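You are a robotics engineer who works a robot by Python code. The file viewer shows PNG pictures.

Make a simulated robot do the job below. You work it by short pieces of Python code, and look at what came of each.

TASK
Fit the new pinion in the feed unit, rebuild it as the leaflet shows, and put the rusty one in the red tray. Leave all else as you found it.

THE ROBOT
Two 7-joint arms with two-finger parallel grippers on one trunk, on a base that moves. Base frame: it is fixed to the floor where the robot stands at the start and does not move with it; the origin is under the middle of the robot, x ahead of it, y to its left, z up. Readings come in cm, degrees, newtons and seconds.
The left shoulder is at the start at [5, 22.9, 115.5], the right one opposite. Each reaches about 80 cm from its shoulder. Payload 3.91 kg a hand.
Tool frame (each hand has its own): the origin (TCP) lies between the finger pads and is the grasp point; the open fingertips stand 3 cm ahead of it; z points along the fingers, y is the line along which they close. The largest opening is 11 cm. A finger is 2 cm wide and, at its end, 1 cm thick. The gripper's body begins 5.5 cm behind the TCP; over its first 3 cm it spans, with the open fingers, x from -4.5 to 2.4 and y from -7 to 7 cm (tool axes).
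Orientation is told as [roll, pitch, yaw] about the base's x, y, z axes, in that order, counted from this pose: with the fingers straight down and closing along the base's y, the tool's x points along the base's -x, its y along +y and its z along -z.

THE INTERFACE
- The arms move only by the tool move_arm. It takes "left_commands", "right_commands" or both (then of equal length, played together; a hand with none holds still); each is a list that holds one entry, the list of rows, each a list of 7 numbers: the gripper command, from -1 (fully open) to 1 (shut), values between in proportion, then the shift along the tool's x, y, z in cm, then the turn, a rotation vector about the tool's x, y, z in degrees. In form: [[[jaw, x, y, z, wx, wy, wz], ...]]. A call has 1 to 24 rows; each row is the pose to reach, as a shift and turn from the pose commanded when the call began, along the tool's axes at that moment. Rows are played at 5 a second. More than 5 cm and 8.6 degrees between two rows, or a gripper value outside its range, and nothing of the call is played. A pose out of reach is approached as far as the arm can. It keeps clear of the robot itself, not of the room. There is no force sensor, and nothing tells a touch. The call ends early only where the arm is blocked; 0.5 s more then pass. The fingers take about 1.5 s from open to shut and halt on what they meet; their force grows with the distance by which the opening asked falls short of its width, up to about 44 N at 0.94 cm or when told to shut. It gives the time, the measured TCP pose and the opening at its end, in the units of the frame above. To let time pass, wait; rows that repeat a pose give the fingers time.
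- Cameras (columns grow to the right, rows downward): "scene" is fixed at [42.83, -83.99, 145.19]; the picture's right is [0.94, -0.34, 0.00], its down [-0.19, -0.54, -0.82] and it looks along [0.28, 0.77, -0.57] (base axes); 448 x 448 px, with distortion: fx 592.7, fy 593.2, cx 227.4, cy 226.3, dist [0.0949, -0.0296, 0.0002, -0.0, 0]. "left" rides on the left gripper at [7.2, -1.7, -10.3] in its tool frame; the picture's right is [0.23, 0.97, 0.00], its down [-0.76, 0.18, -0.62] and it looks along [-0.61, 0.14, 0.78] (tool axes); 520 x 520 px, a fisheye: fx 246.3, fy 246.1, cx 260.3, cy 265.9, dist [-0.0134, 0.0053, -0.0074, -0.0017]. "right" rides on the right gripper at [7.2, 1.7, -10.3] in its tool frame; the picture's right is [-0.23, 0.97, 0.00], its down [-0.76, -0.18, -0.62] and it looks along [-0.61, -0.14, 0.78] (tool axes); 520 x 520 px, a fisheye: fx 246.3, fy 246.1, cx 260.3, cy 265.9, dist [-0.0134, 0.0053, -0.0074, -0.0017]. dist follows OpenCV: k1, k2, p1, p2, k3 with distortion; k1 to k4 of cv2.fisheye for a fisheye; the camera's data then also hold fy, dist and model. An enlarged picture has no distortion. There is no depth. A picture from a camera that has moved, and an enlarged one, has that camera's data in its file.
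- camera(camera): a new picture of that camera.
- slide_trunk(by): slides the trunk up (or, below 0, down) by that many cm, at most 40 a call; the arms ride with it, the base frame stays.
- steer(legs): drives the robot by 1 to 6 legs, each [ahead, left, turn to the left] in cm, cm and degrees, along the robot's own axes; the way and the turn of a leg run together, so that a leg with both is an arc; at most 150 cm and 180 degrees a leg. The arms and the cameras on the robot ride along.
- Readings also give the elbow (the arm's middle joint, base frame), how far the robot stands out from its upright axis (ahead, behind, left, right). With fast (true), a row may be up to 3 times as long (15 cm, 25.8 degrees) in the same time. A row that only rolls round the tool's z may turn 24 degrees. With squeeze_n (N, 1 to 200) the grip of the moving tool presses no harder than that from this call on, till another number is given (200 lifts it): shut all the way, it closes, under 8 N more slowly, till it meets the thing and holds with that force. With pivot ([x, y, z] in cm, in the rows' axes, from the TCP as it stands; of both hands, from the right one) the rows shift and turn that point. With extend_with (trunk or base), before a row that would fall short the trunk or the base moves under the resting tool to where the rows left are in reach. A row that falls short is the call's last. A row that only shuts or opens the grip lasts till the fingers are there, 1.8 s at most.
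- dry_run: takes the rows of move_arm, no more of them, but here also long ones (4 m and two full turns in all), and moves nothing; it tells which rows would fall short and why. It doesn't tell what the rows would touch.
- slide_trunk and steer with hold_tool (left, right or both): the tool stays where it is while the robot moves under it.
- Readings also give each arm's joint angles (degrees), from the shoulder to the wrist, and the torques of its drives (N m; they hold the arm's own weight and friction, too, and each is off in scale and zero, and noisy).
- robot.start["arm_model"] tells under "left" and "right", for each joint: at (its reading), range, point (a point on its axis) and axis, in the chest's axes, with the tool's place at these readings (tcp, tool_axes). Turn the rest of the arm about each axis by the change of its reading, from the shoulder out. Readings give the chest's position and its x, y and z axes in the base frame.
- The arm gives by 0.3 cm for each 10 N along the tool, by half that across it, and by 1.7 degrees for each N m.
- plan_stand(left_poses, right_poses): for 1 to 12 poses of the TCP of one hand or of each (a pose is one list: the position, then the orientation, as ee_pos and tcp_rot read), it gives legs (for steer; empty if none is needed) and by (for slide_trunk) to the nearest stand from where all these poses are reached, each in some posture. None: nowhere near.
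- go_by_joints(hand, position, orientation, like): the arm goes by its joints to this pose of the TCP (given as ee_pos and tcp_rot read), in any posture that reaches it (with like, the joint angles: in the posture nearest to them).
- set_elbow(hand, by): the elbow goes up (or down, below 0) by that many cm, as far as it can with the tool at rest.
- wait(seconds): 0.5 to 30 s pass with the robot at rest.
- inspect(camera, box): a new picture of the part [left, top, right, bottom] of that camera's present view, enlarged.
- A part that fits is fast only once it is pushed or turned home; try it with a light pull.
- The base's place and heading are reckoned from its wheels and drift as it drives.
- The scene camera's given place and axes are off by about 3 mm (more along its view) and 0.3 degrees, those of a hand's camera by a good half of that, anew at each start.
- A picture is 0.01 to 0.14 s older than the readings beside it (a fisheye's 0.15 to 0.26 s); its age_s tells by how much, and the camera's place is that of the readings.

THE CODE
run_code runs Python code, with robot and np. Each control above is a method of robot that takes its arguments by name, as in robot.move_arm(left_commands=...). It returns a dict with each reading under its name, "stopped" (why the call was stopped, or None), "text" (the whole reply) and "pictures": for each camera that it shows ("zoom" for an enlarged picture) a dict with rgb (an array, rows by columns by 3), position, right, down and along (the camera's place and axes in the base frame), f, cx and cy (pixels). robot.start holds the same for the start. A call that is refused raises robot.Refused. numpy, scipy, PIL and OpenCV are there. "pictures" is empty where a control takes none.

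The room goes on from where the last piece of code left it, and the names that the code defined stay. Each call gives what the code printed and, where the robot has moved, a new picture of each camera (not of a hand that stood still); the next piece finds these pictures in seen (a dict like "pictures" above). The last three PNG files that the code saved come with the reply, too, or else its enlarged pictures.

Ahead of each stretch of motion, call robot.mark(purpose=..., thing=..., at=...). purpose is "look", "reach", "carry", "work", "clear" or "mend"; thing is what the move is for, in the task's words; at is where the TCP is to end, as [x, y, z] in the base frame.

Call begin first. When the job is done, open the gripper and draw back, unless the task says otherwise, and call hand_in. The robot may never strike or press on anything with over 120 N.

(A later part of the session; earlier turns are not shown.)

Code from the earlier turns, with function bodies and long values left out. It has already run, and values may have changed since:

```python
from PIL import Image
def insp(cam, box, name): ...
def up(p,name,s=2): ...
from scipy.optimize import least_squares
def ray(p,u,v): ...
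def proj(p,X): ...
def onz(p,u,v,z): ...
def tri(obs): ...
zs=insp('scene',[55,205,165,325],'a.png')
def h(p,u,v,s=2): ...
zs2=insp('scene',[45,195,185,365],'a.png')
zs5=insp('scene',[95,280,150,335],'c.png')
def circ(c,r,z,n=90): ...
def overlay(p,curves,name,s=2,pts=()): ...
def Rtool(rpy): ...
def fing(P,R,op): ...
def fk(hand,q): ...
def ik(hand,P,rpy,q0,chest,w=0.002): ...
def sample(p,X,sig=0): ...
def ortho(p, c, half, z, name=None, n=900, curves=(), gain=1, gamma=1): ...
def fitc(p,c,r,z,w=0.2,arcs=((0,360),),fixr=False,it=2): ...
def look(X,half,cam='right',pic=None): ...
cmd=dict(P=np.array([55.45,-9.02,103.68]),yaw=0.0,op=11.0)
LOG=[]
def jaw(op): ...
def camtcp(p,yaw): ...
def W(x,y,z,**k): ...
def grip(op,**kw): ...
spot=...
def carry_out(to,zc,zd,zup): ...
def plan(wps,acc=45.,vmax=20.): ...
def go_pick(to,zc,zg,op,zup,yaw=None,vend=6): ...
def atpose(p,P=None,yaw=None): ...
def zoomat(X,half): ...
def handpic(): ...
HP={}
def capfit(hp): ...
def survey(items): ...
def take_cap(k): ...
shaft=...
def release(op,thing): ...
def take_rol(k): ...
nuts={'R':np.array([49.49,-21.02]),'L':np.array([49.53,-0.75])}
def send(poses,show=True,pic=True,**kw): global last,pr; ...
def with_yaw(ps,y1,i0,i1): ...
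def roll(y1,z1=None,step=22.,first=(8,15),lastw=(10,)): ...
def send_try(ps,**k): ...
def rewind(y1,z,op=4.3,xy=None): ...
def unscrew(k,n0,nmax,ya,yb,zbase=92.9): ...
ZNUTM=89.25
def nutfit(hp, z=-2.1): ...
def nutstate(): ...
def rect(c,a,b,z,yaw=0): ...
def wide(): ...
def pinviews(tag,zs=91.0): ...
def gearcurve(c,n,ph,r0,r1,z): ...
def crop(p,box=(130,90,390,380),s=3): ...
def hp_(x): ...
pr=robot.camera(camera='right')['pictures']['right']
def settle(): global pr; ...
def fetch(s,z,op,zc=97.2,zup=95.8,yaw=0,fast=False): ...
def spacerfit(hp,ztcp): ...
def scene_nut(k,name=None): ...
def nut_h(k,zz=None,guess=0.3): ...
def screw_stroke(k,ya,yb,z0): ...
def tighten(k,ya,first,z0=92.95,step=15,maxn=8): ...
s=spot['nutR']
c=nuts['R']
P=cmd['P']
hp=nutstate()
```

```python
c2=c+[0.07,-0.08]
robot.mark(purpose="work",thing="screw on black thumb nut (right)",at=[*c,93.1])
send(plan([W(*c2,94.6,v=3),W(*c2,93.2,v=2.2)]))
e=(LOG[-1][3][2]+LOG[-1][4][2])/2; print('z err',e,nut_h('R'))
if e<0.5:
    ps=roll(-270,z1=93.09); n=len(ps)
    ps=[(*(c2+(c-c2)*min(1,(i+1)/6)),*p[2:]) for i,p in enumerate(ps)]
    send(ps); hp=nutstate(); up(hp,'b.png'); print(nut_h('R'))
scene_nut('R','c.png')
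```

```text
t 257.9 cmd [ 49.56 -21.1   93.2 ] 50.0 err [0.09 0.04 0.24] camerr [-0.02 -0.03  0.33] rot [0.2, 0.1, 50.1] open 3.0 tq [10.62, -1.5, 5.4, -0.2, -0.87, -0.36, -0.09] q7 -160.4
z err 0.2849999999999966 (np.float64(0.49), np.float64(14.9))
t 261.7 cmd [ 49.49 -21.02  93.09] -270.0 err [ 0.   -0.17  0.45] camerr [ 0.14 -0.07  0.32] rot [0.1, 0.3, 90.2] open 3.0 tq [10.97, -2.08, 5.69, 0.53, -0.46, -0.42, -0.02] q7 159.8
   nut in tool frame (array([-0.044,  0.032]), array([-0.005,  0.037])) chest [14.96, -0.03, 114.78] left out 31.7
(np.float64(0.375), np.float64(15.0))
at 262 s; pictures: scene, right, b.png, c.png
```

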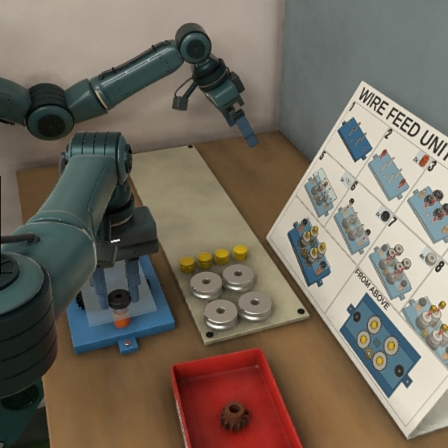

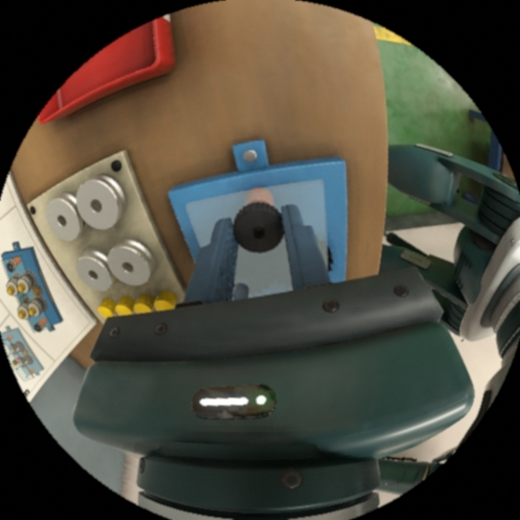

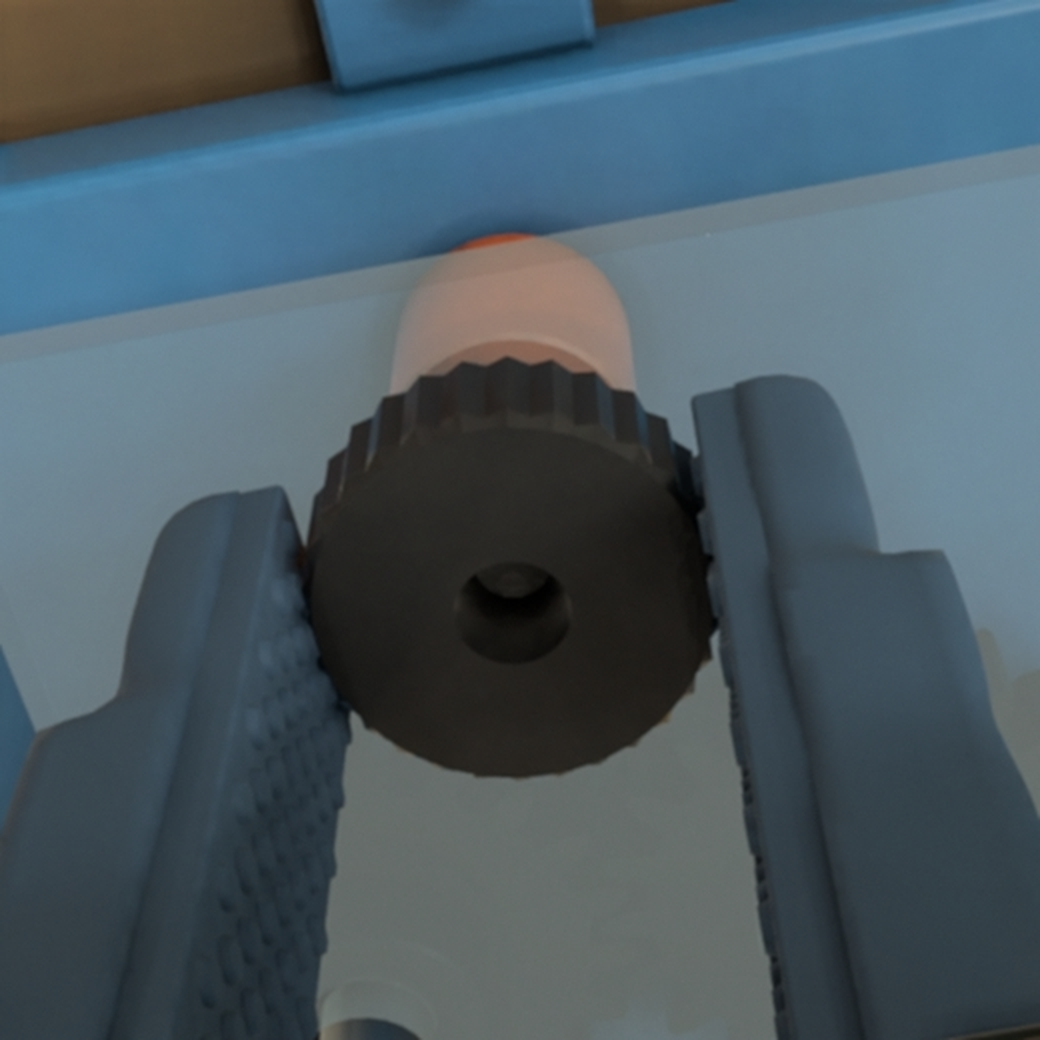

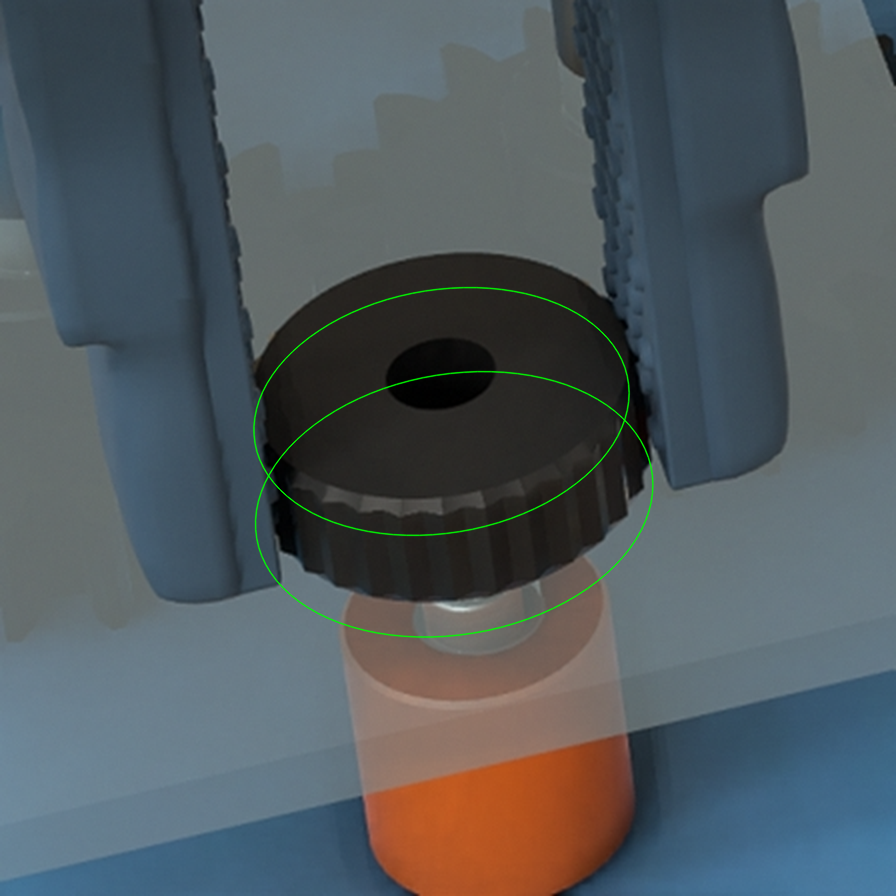

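```python
for n in (1,2,3):
    hp=screw_stroke('R',50,-270,93.3-0.111*(n-1))
robot.mark(purpose="work",thing="turn the black thumb nut tight",at=[*nuts['R'],92.9])
rewind(50,92.95); grip(0,show=False)
send(roll(50-175,z1=92.9,first=(10,),lastw=(12,8))); za=scene_nut('R'); print('   height',nut_h('R',za))
P=cmd['P']; y=cmd['yaw']
send([(*P,y-8,0),(*P,y-17,0)]); zb=scene_nut('R'); print('   height',nut_h('R',zb))
hp=nutstate(); up(hp,'b.png')
g=lambda p: (255*(p['rgb']/255)**0.6).astype(np.uint8)
Image.fromarray(np.hstack([g(za),g(zb)])).resize((1792,896),Image.LANCZOS).save('c.png')
```

```text
t 266.0 cmd [ 49.49 -21.02  93.3 ] 50.0 err [ 0.11 -0.04  0.11] camerr [ 0.08 -0.09 -0.02] rot [0.2, 0.0, 50.0] open 4.3 tq [13.34, -1.39, 7.24, 0.8, -0.21, 0.09, -0.01] q7 -160.3
t 270.6 cmd [ 49.49 -21.02  93.17] -270.0 err [ 0.01 -0.05  0.05] camerr [ 0.15 -0.05  0.14] rot [0.3, -0.1, 89.9] open 3.08 tq [13.84, -0.19, 7.75, 0.27, -0.39, 0.27, 0.03] q7 159.9
   nut in tool frame (array([-0.058,  0.014]), array([-0.032,  0.018])) chest [14.98, 0.03, 114.99] left out 31.7
   height (np.float64(0.26), np.float64(15.0))
t 274.8 cmd [ 49.49 -21.02  93.19] 50.0 err [ 0.05 -0.06  0.04] camerr [ 0.1  -0.03  0.2 ] rot [0.3, 0.0, 50.3] open 4.25 tq [13.61, -0.2, 7.59, 1.12, -0.17, 0.27, -0.06] q7 -160.2
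t 279.3 cmd [ 49.49 -21.02  93.06] -270.0 err [-0.05  0.11  0.08] camerr [ 0.06 -0.03  0.16] rot [0.1, 0.0, 89.9] open 3.03 tq [13.33, -0.53, 7.36, 0.73, -0.19, 0.2, -0.02] q7 160.0
   nut in tool frame (array([-0.033,  0.014]), array([-0.007,  0.02 ])) chest [14.94, 0.09, 114.86] left out 31.7
   height (np.float64(0.155), np.float64(15.0))
t 283.6 cmd [ 49.49 -21.02  93.08] 50.0 err [0.05 0.17 0.  ] camerr [-0.08  0.03 -0.08] rot [0.1, -0.1, 50.0] open 4.32 tq [13.97, 0.15, 7.31, 1.2, -0.14, 0.23, 0.0] q7 -159.9
t 287.9 cmd [ 49.49 -21.02  92.95] -270.0 err [0.15 0.01 0.09] camerr [ 0.07 -0.12  0.09] rot [0.1, 0.0, 90.2] open 2.98 tq [13.73, 0.0, 7.75, 0.4, -0.19, 0.26, -0.05] q7 159.8
   nut in tool frame (array([-0.029,  0.009]), array([-0.013,  0.011])) chest [14.9, 0.19, 115.18] left out 31.7
   height (np.float64(0.045), np.float64(14.7))
t 292.2 cmd [ 49.49 -21.02  92.95] 50.0 err [-0.09  0.03  0.2 ] camerr [ 0.05 -0.06  0.18] rot [0.1, -0.1, 50.2] open 4.31 tq [13.71, 0.37, 7.45, 1.07, -0.15, 0.27, -0.06] q7 -160.0
t 295.4 cmd [ 49.49 -21.02  92.9 ] -125.0 err [-0.09 -0.14  0.01] camerr [-0.03 -0.05  0.09] rot [-0.1, -0.3, -124.2] open 3.07 tq [15.2, -1.32, 8.39, 0.71, -0.44, -0.77, 0.2] q7 14.0
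   height (np.float64(-0.005), np.float64(10.2))
t 296.3 cmd [ 49.49 -21.02  92.9 ] -142.0 err [ 0.05 -0.13  0.11] camerr [0.13 0.08 0.03] rot [-0.1, 0.0, -141.5] open 3.04 tq [13.58, -0.22, 6.34, 1.01, -0.06, 0.07, 0.17] q7 31.3
   height (np.float64(-0.005), np.float64(9.4))
   nut in tool frame (array([0.129, 0.009]), array([0.147, 0.021])) chest [15.03, 0.07, 115.27] left out 31.7
at 296 s; pictures: scene, right, b.png, c.png
```

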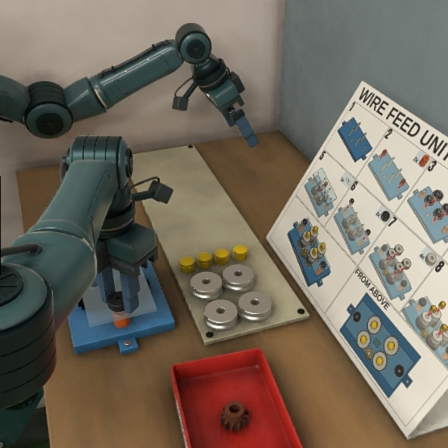

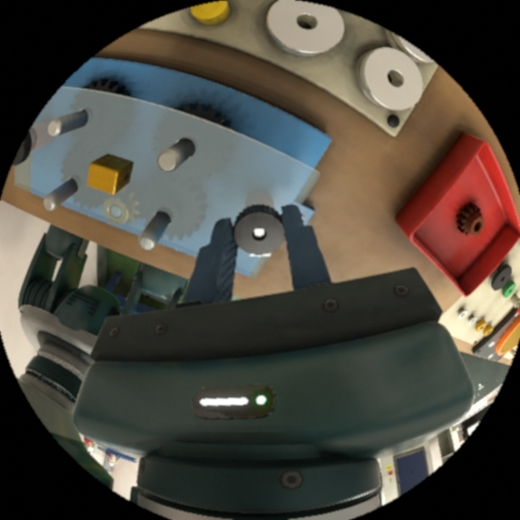

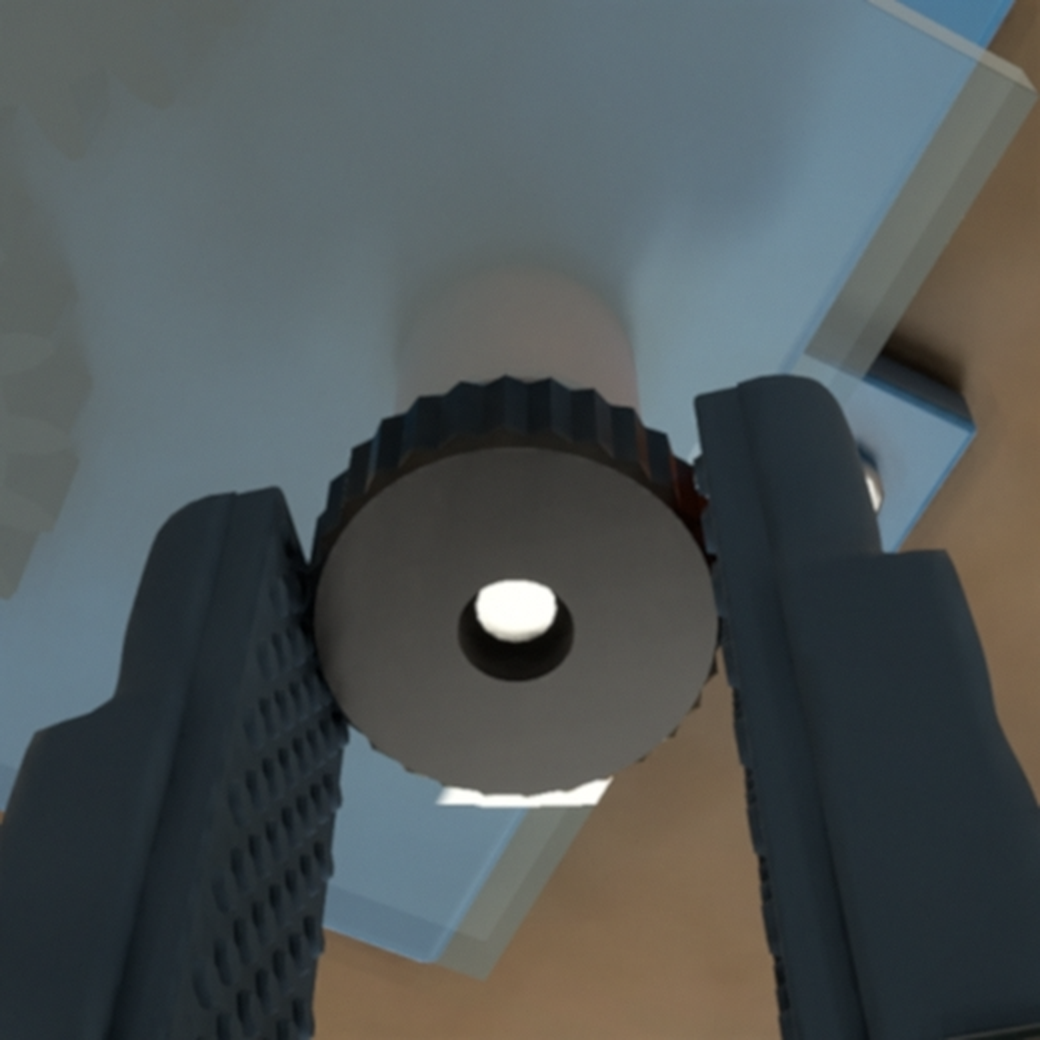

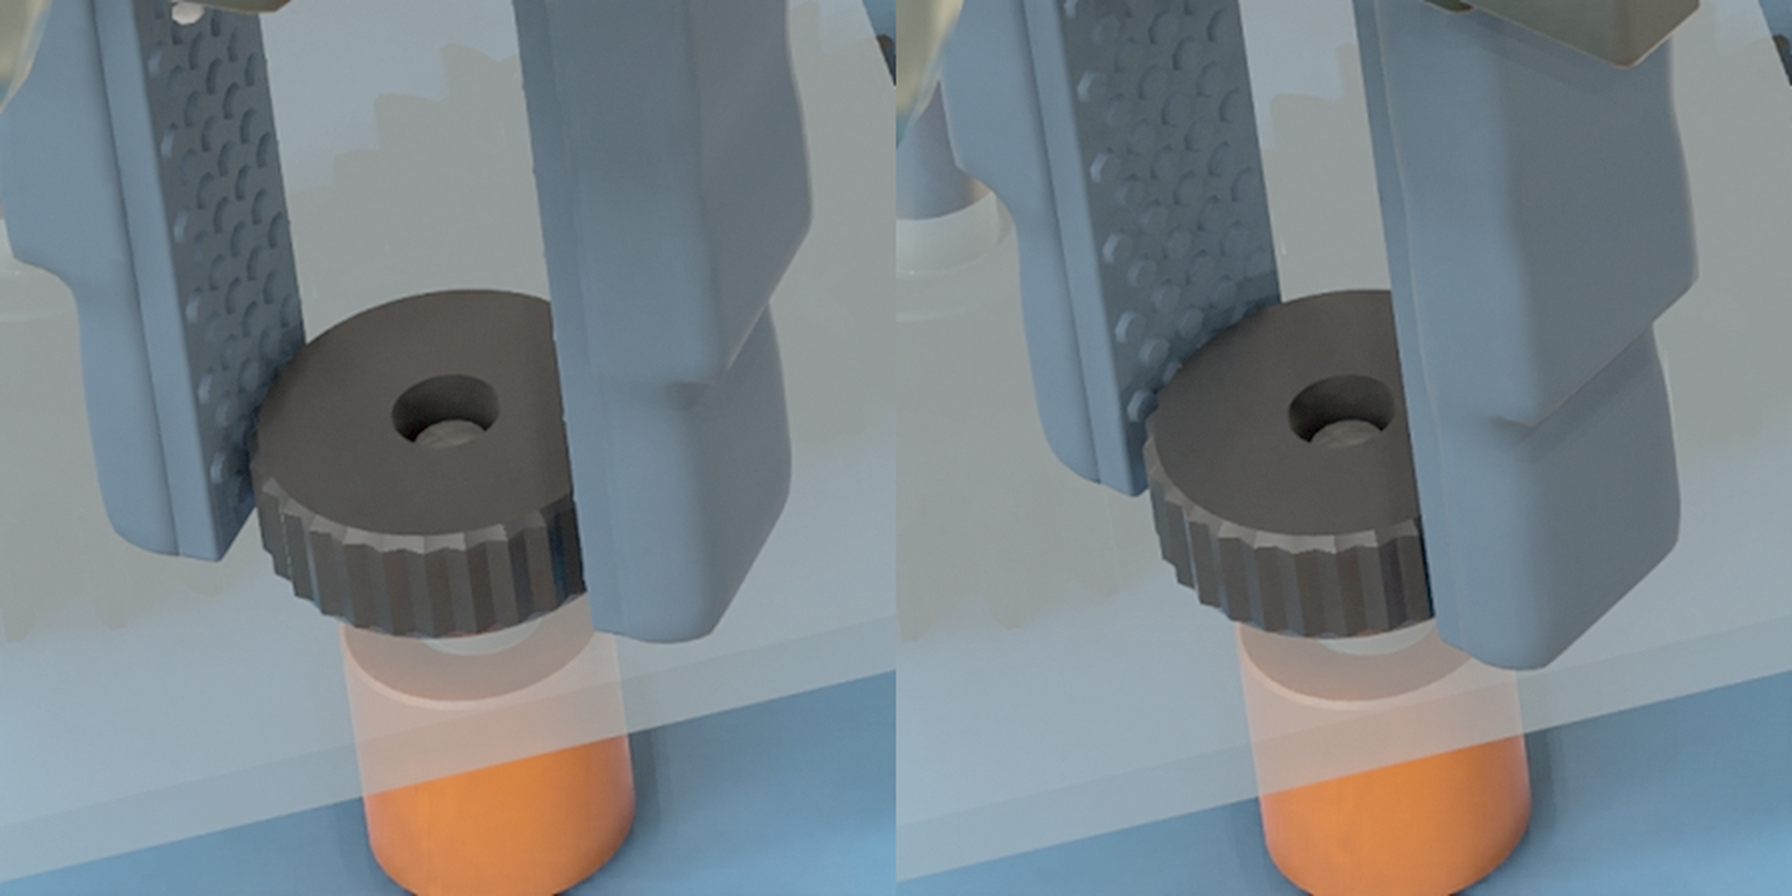

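```python
FEAT={**{k:(shaft[k],0.44,92.05) for k in 'ABCD'},'R':(np.array([49.49,-21.02]),0.43,90.8),'L':(np.array([49.5,-0.72]),0.43,90.8),'P':(np.array([45.68,-10.88]),0.45,88.2)}
def register(keys,name=None):
    cam=atpose(pr)['position']; obs=[]; tiles=[]
    for k in keys:
        c_,r_,z_=FEAT[k]; q=zoomat([*c_,z_],1.2)
        f=fitc(q,c_,r_,z_,w=0.17,it=3,fixr=False)
        ok=f[2]<0.016 and abs(f[1]-r_)<0.06
        print('   ',k,(f[0]-c_).round(2),f[1:],ok)
        tiles.append(ortho(q,c_,1.0,z_,n=260,curves=[circ(f[0],f[1],0)],gamma=0.7))
        if ok: obs.append((f[0]-c_,(c_-cam[:2])/(cam[2]-z_)))
    if name: Image.fromarray(np.hstack(tiles)).save(name)
    if not obs: return None
    # apparent shift = -e_xy - slope*e_z
    s=least_squares(lambda e:np.r_[np.concatenate([d+e[:2]+sl*e[2] for d,sl in obs]),0.25*(e[2]-0.05)],np.zeros(3),loss='soft_l1',f_scale=0.04)
    print('    arm error',s.x.round(2),'resid',abs(s.fun).max().round(2)); return s.x
release(4.5,"black thumb nut (right), tight")
ZRP=88.92
s=spot['rolA']; P=cmd['P']
robot.mark(purpose="reach",thing="roller on the mat",at=[*s,ZRP])
ps=plan([W(P[0],P[1],96.5,r=(1.4,2.5),v=9),W(*s,96.0,r=(5,3),op=6.0,v=9),W(*s,ZRP+1.5,v=10),W(*s,ZRP,v=5)])
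ps=with_yaw(ps,0,1,len(ps)-4); print(np.round(ps,1)[:,[2,3]].T)
send(ps,fast=True)
def rolfit(hp,z=-1.77): return fitc(hp,[0,0],0.62,z,w=0.17,it=3)
c=shaft['A']
robot.mark(purpose="carry",thing="roller to its shaft (near right)",at=[*c,96.3])
grip(0); hp=handpic(); print('in hand',rolfit(hp))
P=cmd['P']
send(plan([W(P[0],P[1],97.6,r=(4,4),v=13),W(*c,97.6,r=(2.5,0.8),v=17),W(*c,96.4,v=4)]))
settle(); hp=handpic(); print('in hand',rolfit(hp)); up(wide(),'a.png')
e=register('BCDRLP','b.png')
```

```text
t 296.8 cmd [ 49.49 -21.02  92.9 ] -142.0 err [ 0.02  0.04 -0.01] camerr [ 0.09  0.02 -0.05] rot [-0.1, -0.1, -142.0] open 4.52 tq [13.88, 0.44, 7.03, 1.29, -0.26, 0.19, 0.0] q7 31.8
[[  93.8   95.6   96.4   96.4   96.3   96.3   96.2   96.1   95.6   94.4
    92.6   90.7   89.7   88.9]
 [-142.  -132.4 -114.8  -97.3  -79.8  -62.2  -44.7  -27.2   -9.6    0.
     0.     0.     0.     0. ]]
t 300.0 cmd [ 62.9  -24.6   88.92] 0.0 err [-0.01 -0.07 -0.05] camerr [-0.11  0.05  0.01] rot [-0.1, -0.1, 0.0] open 5.99 tq [18.68, 0.57, 8.49, 1.36, -0.25, 0.1, 0.01] q7 -132.5
t 301.1 cmd [ 62.9  -24.6   88.92] 0.0 err [ 0.   -0.04 -0.03] camerr [-0.11  0.07  0.02] rot [-0.1, -0.1, 0.0] open 4.66 tq [18.89, -0.18, 8.04, 0.97, -0.23, 0.3, 0.02] q7 -132.4
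in hand (array([ 0.215, -0.01 ]), 0.627, 0.006)
t 303.8 cmd [ 46.92 -14.85  96.4 ] 0.0 err [-0.06 -0.16  0.01] camerr [-0.04 -0.12  0.06] rot [-0.1, -0.2, 0.0] open 4.66 tq [15.14, 0.34, 7.6, 0.41, -0.27, 0.09, -0.07] q7 -95.2
   settled: err [-0.05 -0.19  0.  ] camerr [-0.03 -0.14  0.05] [-0.1, -0.1, 0.0]
in hand (array([ 0.246, -0.018]), 0.673, 0.007)
    B [0.16 0.03] (0.445, 0.003) True
    C [0.13 0.04] (0.46, 0.015) True
    D [ 0.   -0.04] (0.59, 0.005) False
    R [0.11 0.01] (0.556, 0.028) False
    L [0.23 0.  ] (0.432, 0.003) True
    P [0.17 0.12] (0.539, 0.02) False
    arm error [-0.2  -0.04  0.05] resid 0.06
at 304 s; pictures: scene, right, a.png, b.png
```

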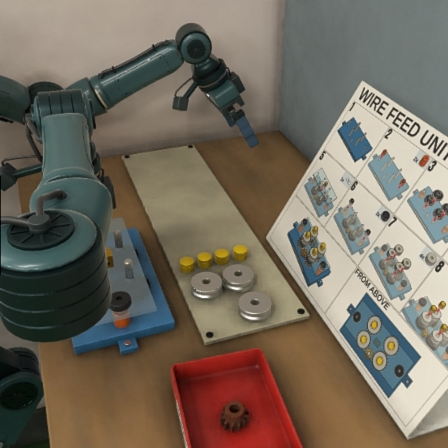

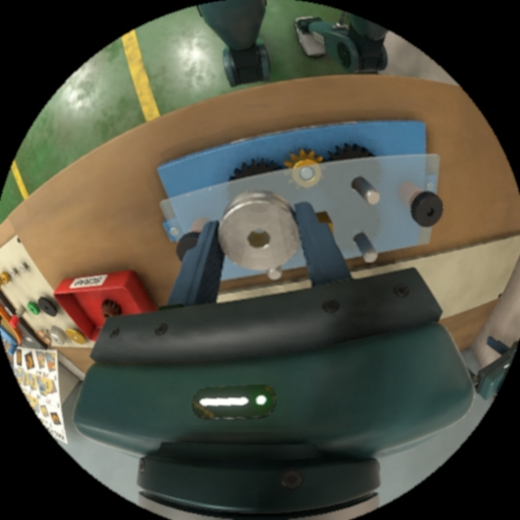

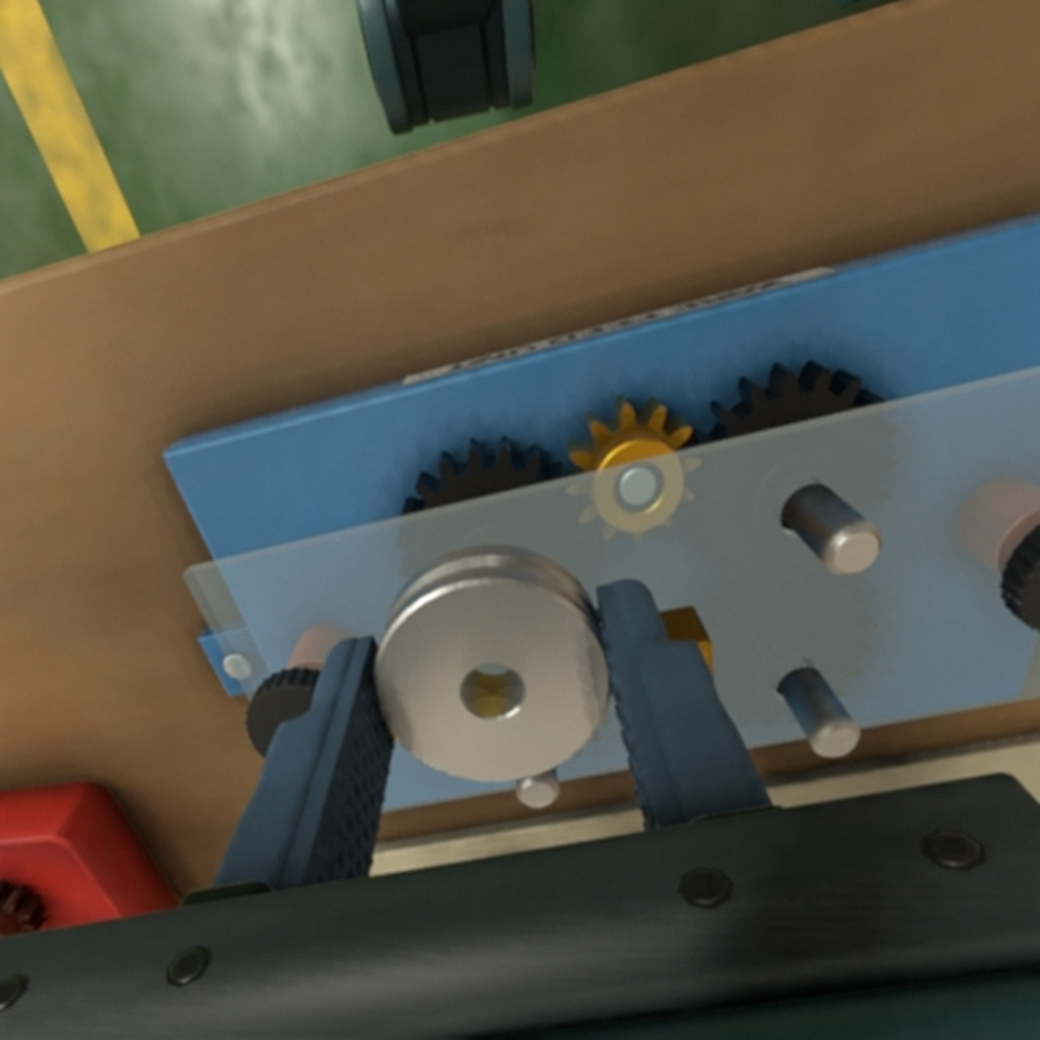

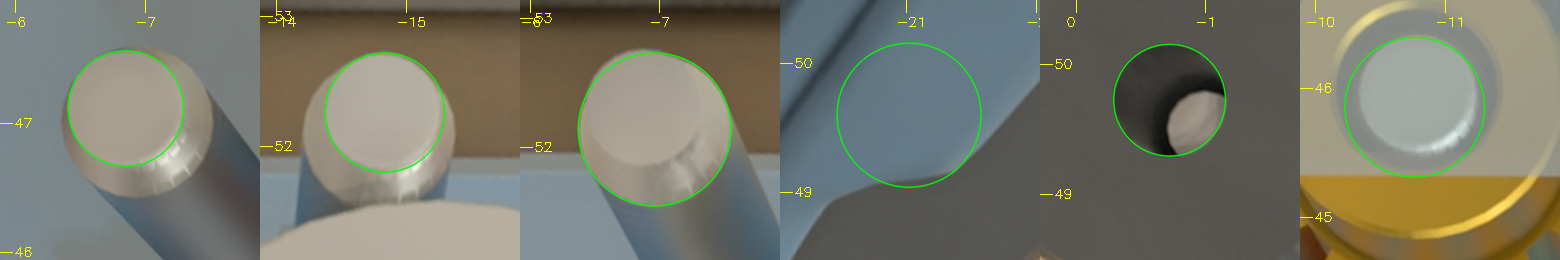

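```python
def ringfit(p,c,r,z,span=0.35,arcs=((0,360),),d=0.025,clip=12):
    th=np.radians(np.concatenate([np.arange(a,b,5.) for a,b in arcs])); u=np.stack([np.cos(th),np.sin(th)],1)
    c=np.array(c[:2],float)
    for sp,st in ((span,0.025),(0.03,0.006)):
        g=np.arange(-sp,sp+1e-9,st); G=np.stack(np.meshgrid(g,g,indexing='ij'),-1).reshape(-1,2)+c
        def rg(rr):
            X=G[:,None,:]+rr*u[None]; return sample(p,np.concatenate([X,np.full(X.shape[:2]+(1,),z)],-1),0.6)
        sc=np.minimum(np.linalg.norm(rg(r+d)-rg(r-d),axis=-1),clip*1.7).mean(1)
        c=G[sc.argmax()]
    return c.round(3),round(float(sc.max()),1)
def register(keys,name=None):
    cam=atpose(pr)['position']; obs=[]; tiles=[]
    for k in keys:
        c_,r_,z_=FEAT[k]; q=zoomat([*c_,z_],1.2)
        f=ringfit(q,c_,r_,z_); ok=f[1]>11
        print('   ',k,(f[0]-c_).round(2),f[1],ok)
        tiles.append(ortho(q,c_,1.0,z_,n=260,curves=[circ(f[0],r_,0)],gamma=0.7))
        if ok: obs.append((f[0]-c_,(c_-cam[:2])/(cam[2]-z_)))
    if name: Image.fromarray(np.hstack(tiles)).save(name)
    if not obs: return None
    s=least_squares(lambda e:np.r_[np.concatenate([d+e[:2]+sl*e[2] for d,sl in obs]),0.25*(e[2]-0.05)],np.zeros(3),loss='soft_l1',f_scale=0.04)
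    print('    arm error',s.x.round(2),'resid',abs(s.fun).max().round(2)); return s.x
register('BCDLP','b.png')
print('roller outline',ringfit(hp,[0.1,0],2.3,-1.77,arcs=((-50,50),(130,230))),'bore',ringfit(hp,[0.1,0],0.62,-1.77))
print('ref outline',ringfit(HP['rolA0'],[0.0,0],2.3,-1.62,arcs=((-50,50),(130,230))),'shaft',ringfit(HP['rolA0'],[0,0],0.44,92.05-92.55))
c2=c+[-0.07,0.02]
robot.mark(purpose="work",thing="fit the roller on its shaft",at=[*c2,92.4])
send(plan([W(*c2,95.0,v=2.5),W(*c2,93.2,v=5),W(*c2,92.4,v=3)]))
hp=handpic(); HP['rolA3']=hp
print('now outline',ringfit(hp,[0.1,0],2.3,-1.77,arcs=((-50,50),(130,230))),'shaft',ringfit(hp,[0.1,0],0.44,92.05-92.7))
Image.fromarray(np.hstack([HP['rolA0']['rgb'],hp['rgb']])).resize((1560,780),Image.LANCZOS).save('a.png')
```

```text
B [0.16 0.03] 20.2 True
    C [0.12 0.06] 19.9 True
    D [0.19 0.06] 17.7 True
    L [ 0.23 -0.01] 20.4 True
    P [0.26 0.08] 20.4 True
    arm error [-0.26 -0.07  0.1 ] resid 0.05
roller outline (array([ 0.25 , -0.006]), 17.1) bore (array([ 0.212, -0.001]), 19.0)
ref outline (array([ 0.081, -0.075]), 19.2) shaft (array([ 0.05, -0.05]), 18.5)
t 306.0 cmd [ 46.85 -14.83  92.4 ] 0.0 err [-0.01 -0.05  0.26] camerr [-0.02 -0.1   0.26] rot [-0.1, -0.1, 0.0] open 4.66 tq [14.66, -0.13, 7.2, 1.56, -0.41, -0.02, 0.0] q7 -95.2
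now outline (array([0.244, 0.   ]), 19.3) shaft (array([ 0.188, -0.025]), 19.3)
at 306 s; pictures: scene, right, b.png, a.png
```

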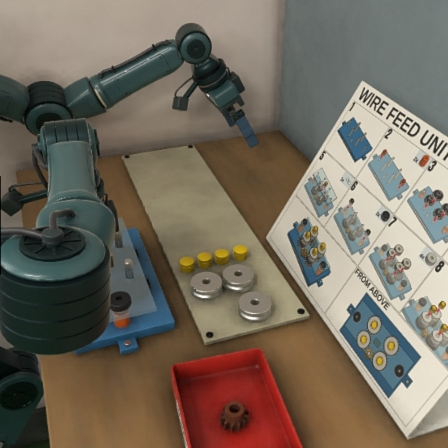

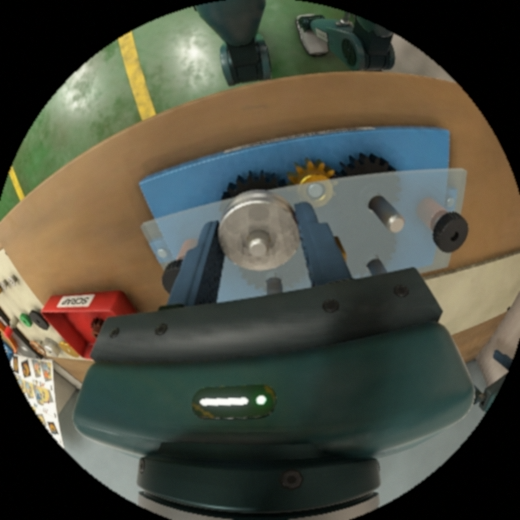

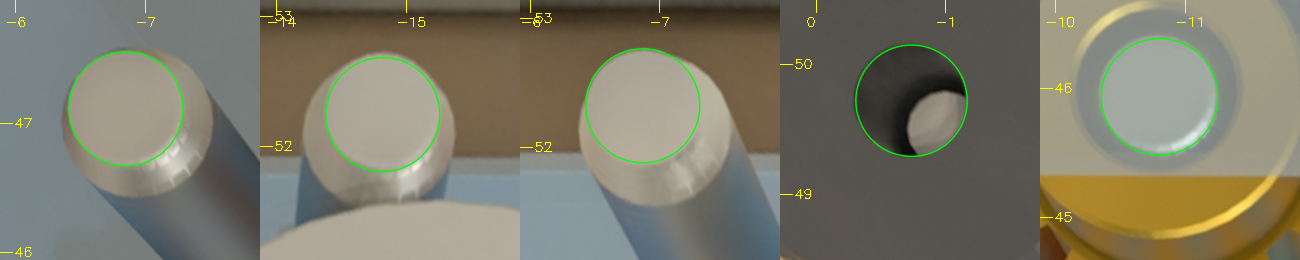

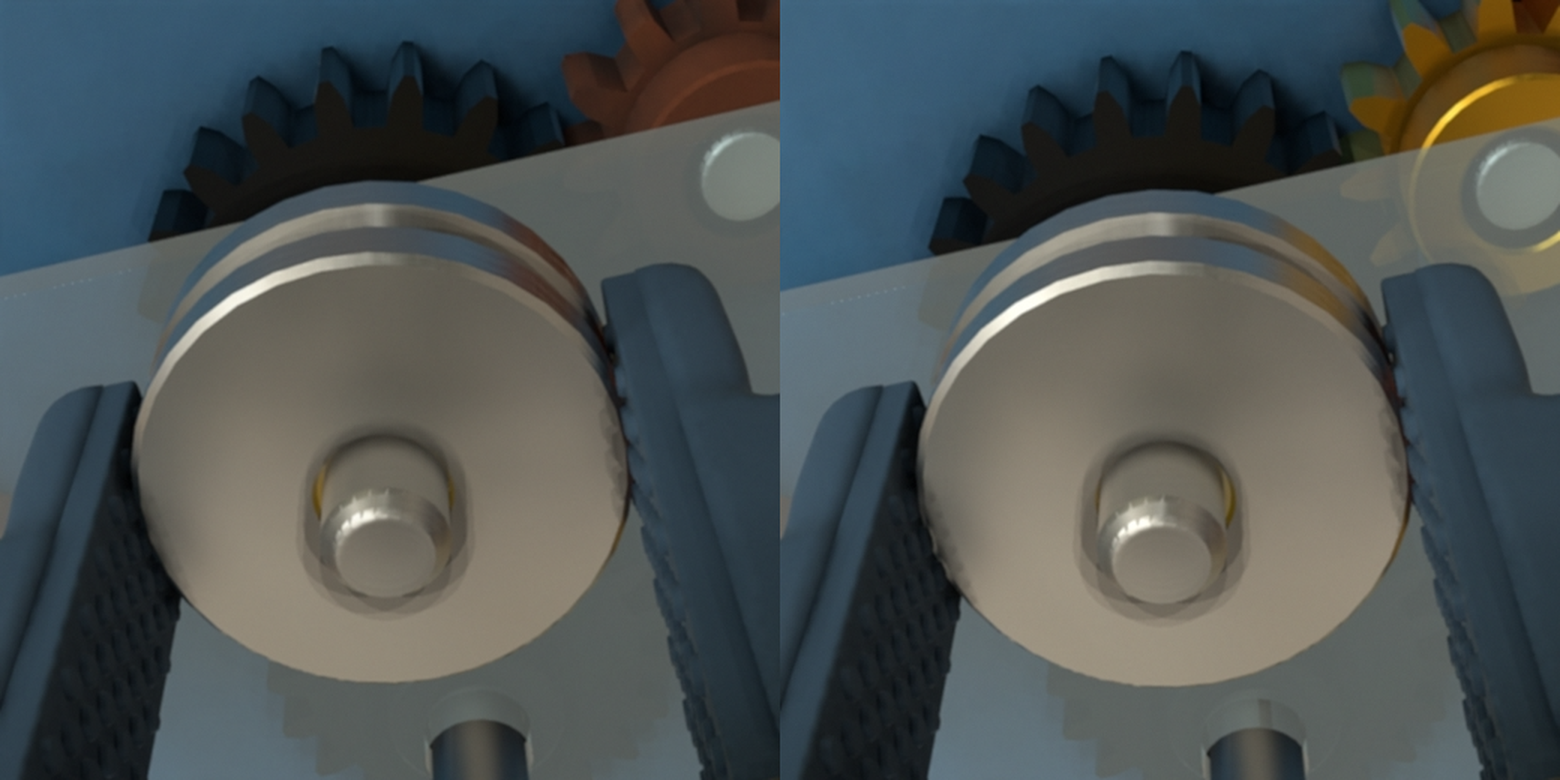

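```python
def fit_rol(k):
    P=cmd['P']
    robot.mark(purpose="clear",thing="roller on its shaft",at=[P[0],P[1],92.65])
    send([(P[0],P[1],92.65,0,0)]+[(P[0],P[1],92.65,0,5.9)]*3,show=False)
    s=spot['rol'+k]; c=shaft[k]
    robot.mark(purpose="reach",thing="roller on the mat",at=[*s,ZRP])
    send(fetch(s,ZRP,5.9,zc=97.0,zup=95.6))
    robot.mark(purpose="carry",thing="roller to its shaft",at=[*c,96.4])
    grip(0); hp=handpic(); b,sc=ringfit(hp,[0.05,0],0.62,-1.72); print('in hand',b,sc)
    assert 4.5<last['right_opening']<4.8 and sc>12
    t=c-b; P=cmd['P']
    send(plan([W(P[0],P[1],97.6,r=(4,4),v=13),W(*t,97.6,r=(2.5,0.8),v=17),W(*t,96.4,v=4)]))
    settle(); hp=handpic(); b,sc=ringfit(hp,[0.05,0],0.62,-1.72); print('in hand',b,sc)
    keys={'B':'ADRP','C':'ABDLP','D':'ABCRP'}[k]
    e=register(keys,'b.png')
    cam=atpose(pr)['position']; sl=(c-cam[:2])/(cam[2]-92.05)
    corr=(c-e[:2]-sl*(e[2]-0.05))-(t+b); print('correction',corr.round(2))
    assert np.linalg.norm(corr)<0.3
    t=t+0.8*corr
    robot.mark(purpose="work",thing="fit the roller on its shaft",at=[*t,92.4])
    send(plan([W(*t,95.8,v=2.5),W(*t,95.0,v=2.5),W(*t,93.2,v=5),W(*t,92.4,v=3)]))
    hp=handpic(); HP['rol'+k+'3']=hp
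    assert (LOG[-1][3][2]+LOG[-1][4][2])/2<0.5
    return np.hstack([HP['rol'+k+'0']['rgb'],hp['rgb']])
ims=[fit_rol('B')]
Image.fromarray(np.vstack(ims)).save('a.png')
```

```text
t 309.7 cmd [ 62.9  -17.7   88.92] 0.0 err [ 0.12 -0.14 -0.05] camerr [ 0.13 -0.05 -0.02] rot [-0.1, -0.1, 0.0] open 5.86 tq [19.13, 0.34, 8.25, 1.14, -0.2, 0.16, -0.06] q7 -124.0
t 310.8 cmd [ 62.9  -17.7   88.92] 0.0 err [ 0.   -0.14 -0.1 ] camerr [-0.01 -0.04 -0.14] rot [-0.1, -0.2, 0.0] open 4.66 tq [19.72, 0.12, 8.18, 1.26, -0.33, 0.19, -0.01] q7 -123.8
in hand [ 0.281 -0.019] 17.6
t 313.4 cmd [46.67 -6.86 96.4 ] 0.0 err [-0.04 -0.01 -0.14] camerr [0.08 0.04 0.  ] rot [-0.1, -0.1, 0.0] open 4.66 tq [16.79, 0.18, 8.32, 0.59, -0.24, 0.14, -0.09] q7 -84.4
   settled: err [-0.03 -0.01 -0.12] camerr [0.08 0.02 0.02] [-0.1, -0.1, 0.0]
in hand [ 0.269 -0.031] 18.1
    A [-0.05 -0.02] 20.3 True
    D [-0.04 -0.04] 20.3 True
    R [-0.05  0.01] 20.2 True
    P [ 0.06 -0.1 ] 20.4 True
    arm error [-0.03  0.08  0.09] resid 0.06
correction [ 0.02 -0.07]
t 315.6 cmd [46.69 -6.91 92.4 ] 0.0 err [0.18 0.04 0.13] camerr [0.06 0.13 0.06] rot [-0.1, -0.2, 0.0] open 4.66 tq [15.93, -0.72, 7.16, 1.37, -0.2, 0.13, 0.02] q7 -84.5
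at 316 s; pictures: scene, right, b.png, a.png
```

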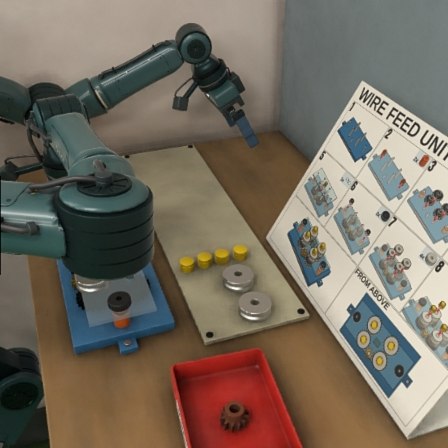

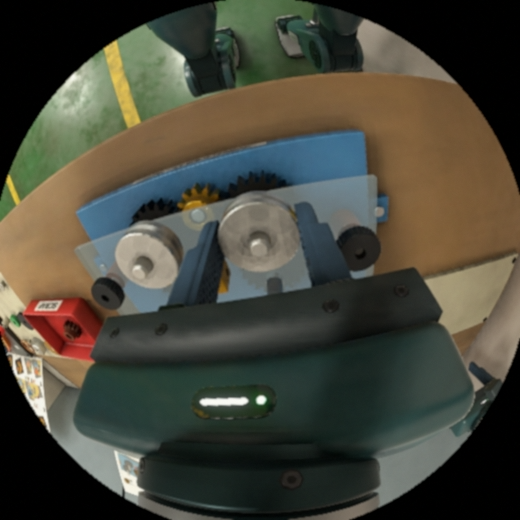

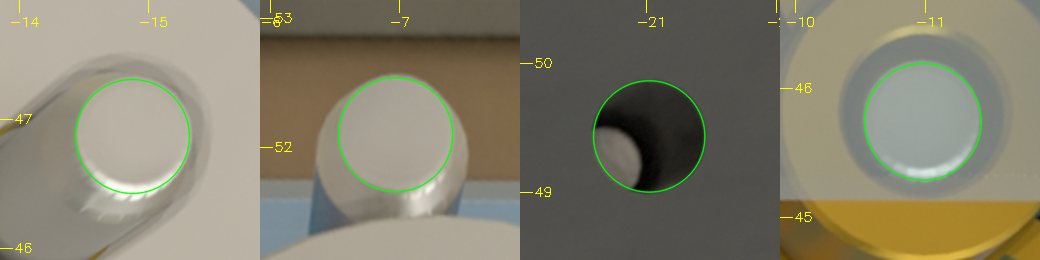

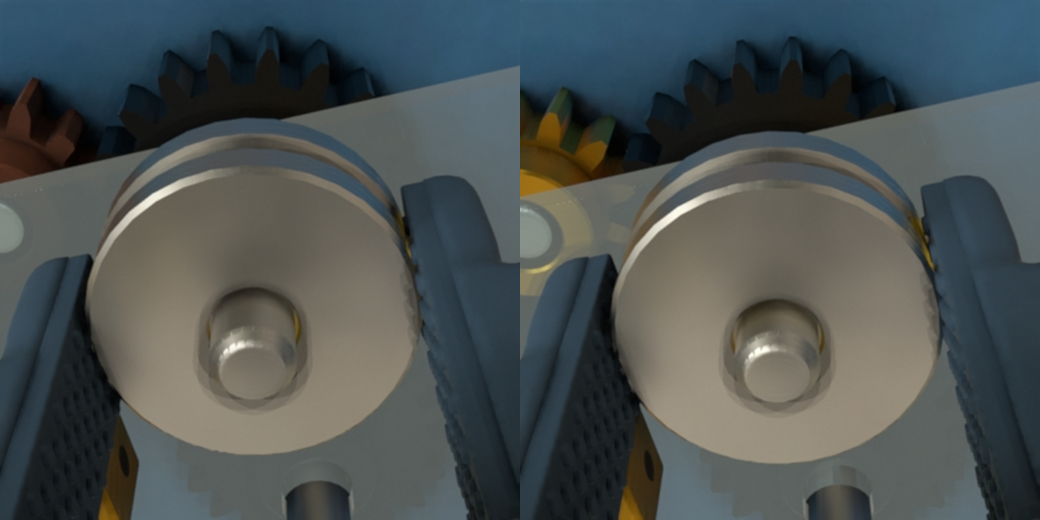

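```python
settle(); hp=handpic()
def relh(hp):
    a=ringfit(hp,[0.1,0],2.3,-1.65,arcs=((-50,50),(130,230)))[0]; b=ringfit(hp,a,0.44,-0.55)[0]; return (b-a).round(3)
print('ref',[relh(HP['rol'+k+'0']) for k in 'ABCD'],'A now',relh(HP['rolA3']),'B stale',relh(HP['rolB3']),'B now',relh(hp))
Image.fromarray(np.hstack([HP['rolB0']['rgb'],hp['rgb']])).save('a.png')
```

```text
settled: err [0.18 0.04 0.13] camerr [0.06 0.13 0.06] [-0.1, -0.2, 0.0]
ref [array([-0.006,  0.013]), array([ 0.013, -0.019]), array([ 0.   , -0.044]), array([0.   , 0.031])] A now [-0.069 -0.038] B stale [-0.137  0.019] B now [ 0.026 -0.013]
at 316 s; pictures: scene, a.png
```

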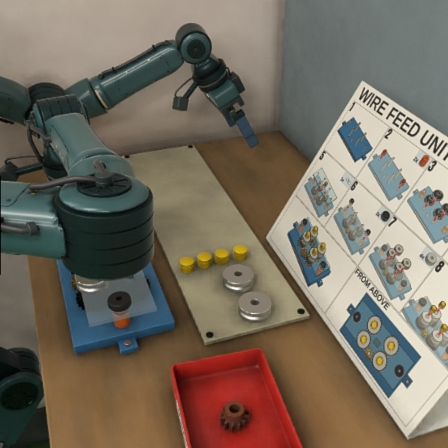

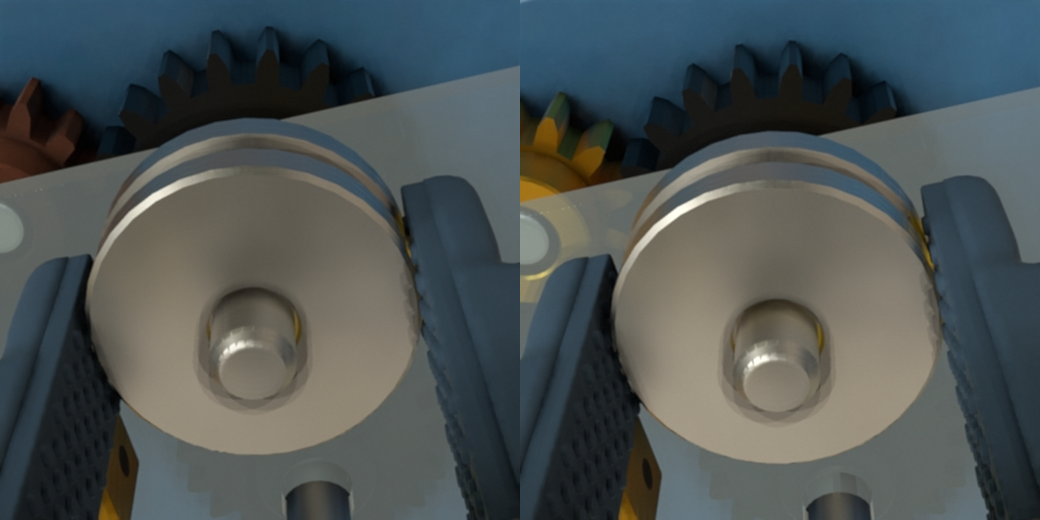

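```python
def fit_rol(k):
    P=cmd['P']; zr=float(np.clip(P[2]+(LOG[-1][3][2]+LOG[-1][4][2])/2-0.05,92.45,92.75))
    robot.mark(purpose="clear",thing="roller on its shaft",at=[P[0],P[1],zr])
    send([(P[0],P[1],zr,0,5.9)],show=False)
    s=spot['rol'+k]; c=shaft[k]
    robot.mark(purpose="reach",thing="roller on the mat",at=[*s,ZRP])
    send(fetch(s,ZRP,5.9,zc=97.0,zup=95.6))
    robot.mark(purpose="carry",thing="roller to its shaft",at=[*c,96.4])
    grip(0); hp=handpic(); b,sc=ringfit(hp,[0.05,0],0.62,-1.72); print('in hand',b,sc)
    assert 4.5<last['right_opening']<4.8 and sc>12
    t=c-b; P=cmd['P']
    send(plan([W(P[0],P[1],97.6,r=(4,4),v=13),W(*t,97.6,r=(2.5,0.8),v=17),W(*t,96.4,v=4)]))
    settle(); hp=handpic(); b,sc=ringfit(hp,[0.05,0],0.62,-1.72); print('in hand',b,sc)
    keys={'B':'ADRP','C':'ABDLP','D':'ABCRP'}[k]
    e=register(keys,'b.png')
    cam=atpose(pr)['position']; sl=(c-cam[:2])/(cam[2]-92.05)
    corr=(c-e[:2]-sl*(e[2]-0.05))-(t+b); print('correction',corr.round(2))
    assert np.linalg.norm(corr)<0.3
    t=t+0.8*corr
    robot.mark(purpose="work",thing="fit the roller on its shaft",at=[*t,92.35])
    send(plan([W(*t,95.8,v=2.5),W(*t,95.0,v=2.5),W(*t,93.2,v=5),W(*t,92.35,v=3)]))
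    settle(); hp=handpic(); HP['rol'+k+'3']=hp; print('rel',relh(hp))
    assert (LOG[-1][3][2]+LOG[-1][4][2])/2<0.55
    return np.hstack([HP['rol'+k+'0']['rgb'],hp['rgb']])
ims=[fit_rol('C'),fit_rol('D')]
Image.fromarray(np.vstack(ims)).save('a.png')
```

```text
t 320.3 cmd [ 68.1  -24.6   88.92] 0.0 err [0.13 0.01 0.12] camerr [-0.13  0.06  0.04] rot [-0.1, -0.1, 0.0] open 5.87 tq [20.26, -0.03, 8.42, 0.69, -0.3, 0.13, 0.0] q7 -139.9
t 321.3 cmd [ 68.1  -24.6   88.92] 0.0 err [0.13 0.01 0.12] camerr [-0.13  0.06  0.04] rot [-0.1, -0.2, 0.0] open 4.63 tq [20.8, 0.71, 8.42, 1.4, -0.15, 0.15, -0.06] q7 -139.9
in hand [0.119 0.   ] 18.4
t 324.1 cmd [ 52.01 -14.87  96.4 ] 0.0 err [0.17 0.08 0.06] camerr [ 0.09  0.25 -0.06] rot [-0.1, -0.1, 0.0] open 4.63 tq [16.66, -1.18, 8.15, 0.11, -0.26, 0.1, -0.05] q7 -103.5
   settled: err [0.18 0.08 0.05] camerr [ 0.1   0.25 -0.07] [-0.1, -0.1, 0.0]
in hand [ 0.1   -0.031] 19.0
    A [ 0.  -0.2] 19.0 True
    B [ 0.02 -0.19] 20.2 True
    D [ 0.03 -0.17] 18.7 True
    L [ 0.11 -0.18] 20.2 True
    P [ 0.07 -0.11] 20.4 True
    arm error [-0.05  0.17  0.01] resid 0.07
correction [ 0.08 -0.15]
t 326.3 cmd [ 52.08 -14.99  92.35] 0.0 err [-0.04  0.02  0.29] camerr [0.08 0.05 0.3 ] rot [-0.1, -0.2, 0.0] open 4.63 tq [15.2, 0.32, 7.33, 0.6, -0.26, 0.03, -0.02] q7 -103.7
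   settled: err [-0.04  0.02  0.29] camerr [0.08 0.05 0.3 ] [-0.1, -0.2, 0.0]
rel [-0.018  0.038]
t 329.9 cmd [ 68.1  -17.7   88.92] 0.0 err [0.04 0.03 0.03] camerr [ 0.1   0.11 -0.07] rot [-0.1, -0.2, 0.0] open 5.86 tq [21.28, -0.28, 8.25, 0.82, -0.14, 0.19, -0.05] q7 -132.3
t 331.0 cmd [ 68.1  -17.7   88.92] 0.0 err [0.04 0.04 0.03] camerr [ 0.09  0.12 -0.06] rot [-0.1, -0.2, 0.0] open 4.66 tq [21.7, -0.08, 8.23, 0.85, -0.17, 0.11, -0.03] q7 -132.3
in hand [ 0.063 -0.006] 18.6
t 333.6 cmd [52.08 -6.91 96.4 ] 0.0 err [-0.06 -0.02 -0.01] camerr [-0.01 -0.03 -0.1 ] rot [0.0, 0.1, 0.0] open 4.66 tq [18.15, 0.12, 8.99, 0.33, -0.12, 0.17, -0.08] q7 -94.6
   settled: err [-0.04 -0.03  0.  ] camerr [ 0.01 -0.04 -0.09] [0.0, 0.1, 0.0]
in hand [ 0.075 -0.038] 18.3
    A [ 0.12 -0.01] 20.4 True
    B [ 0.11 -0.06] 18.6 True
    C [ 0.18 -0.03] 20.2 True
    R [ 0.15 -0.01] 20.3 True
    P [ 0.17 -0.05] 20.4 True
    arm error [-0.16  0.05  0.04] resid 0.04
correction [ 0.15 -0.02]
t 335.9 cmd [52.2  -6.93 92.35] 0.0 err [ 0.13 -0.08  0.36] camerr [-0.06 -0.02  0.25] rot [-0.1, 0.0, 0.0] open 4.66 tq [16.15, -0.88, 6.39, 0.66, -0.33, -0.07, -0.03] q7 -94.7
   settled: err [ 0.13 -0.08  0.36] camerr [-0.05 -0.02  0.25] [-0.1, 0.0, 0.0]
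rel [-0.031  0.019]
at 336 s; pictures: scene, right, b.png, a.png
```

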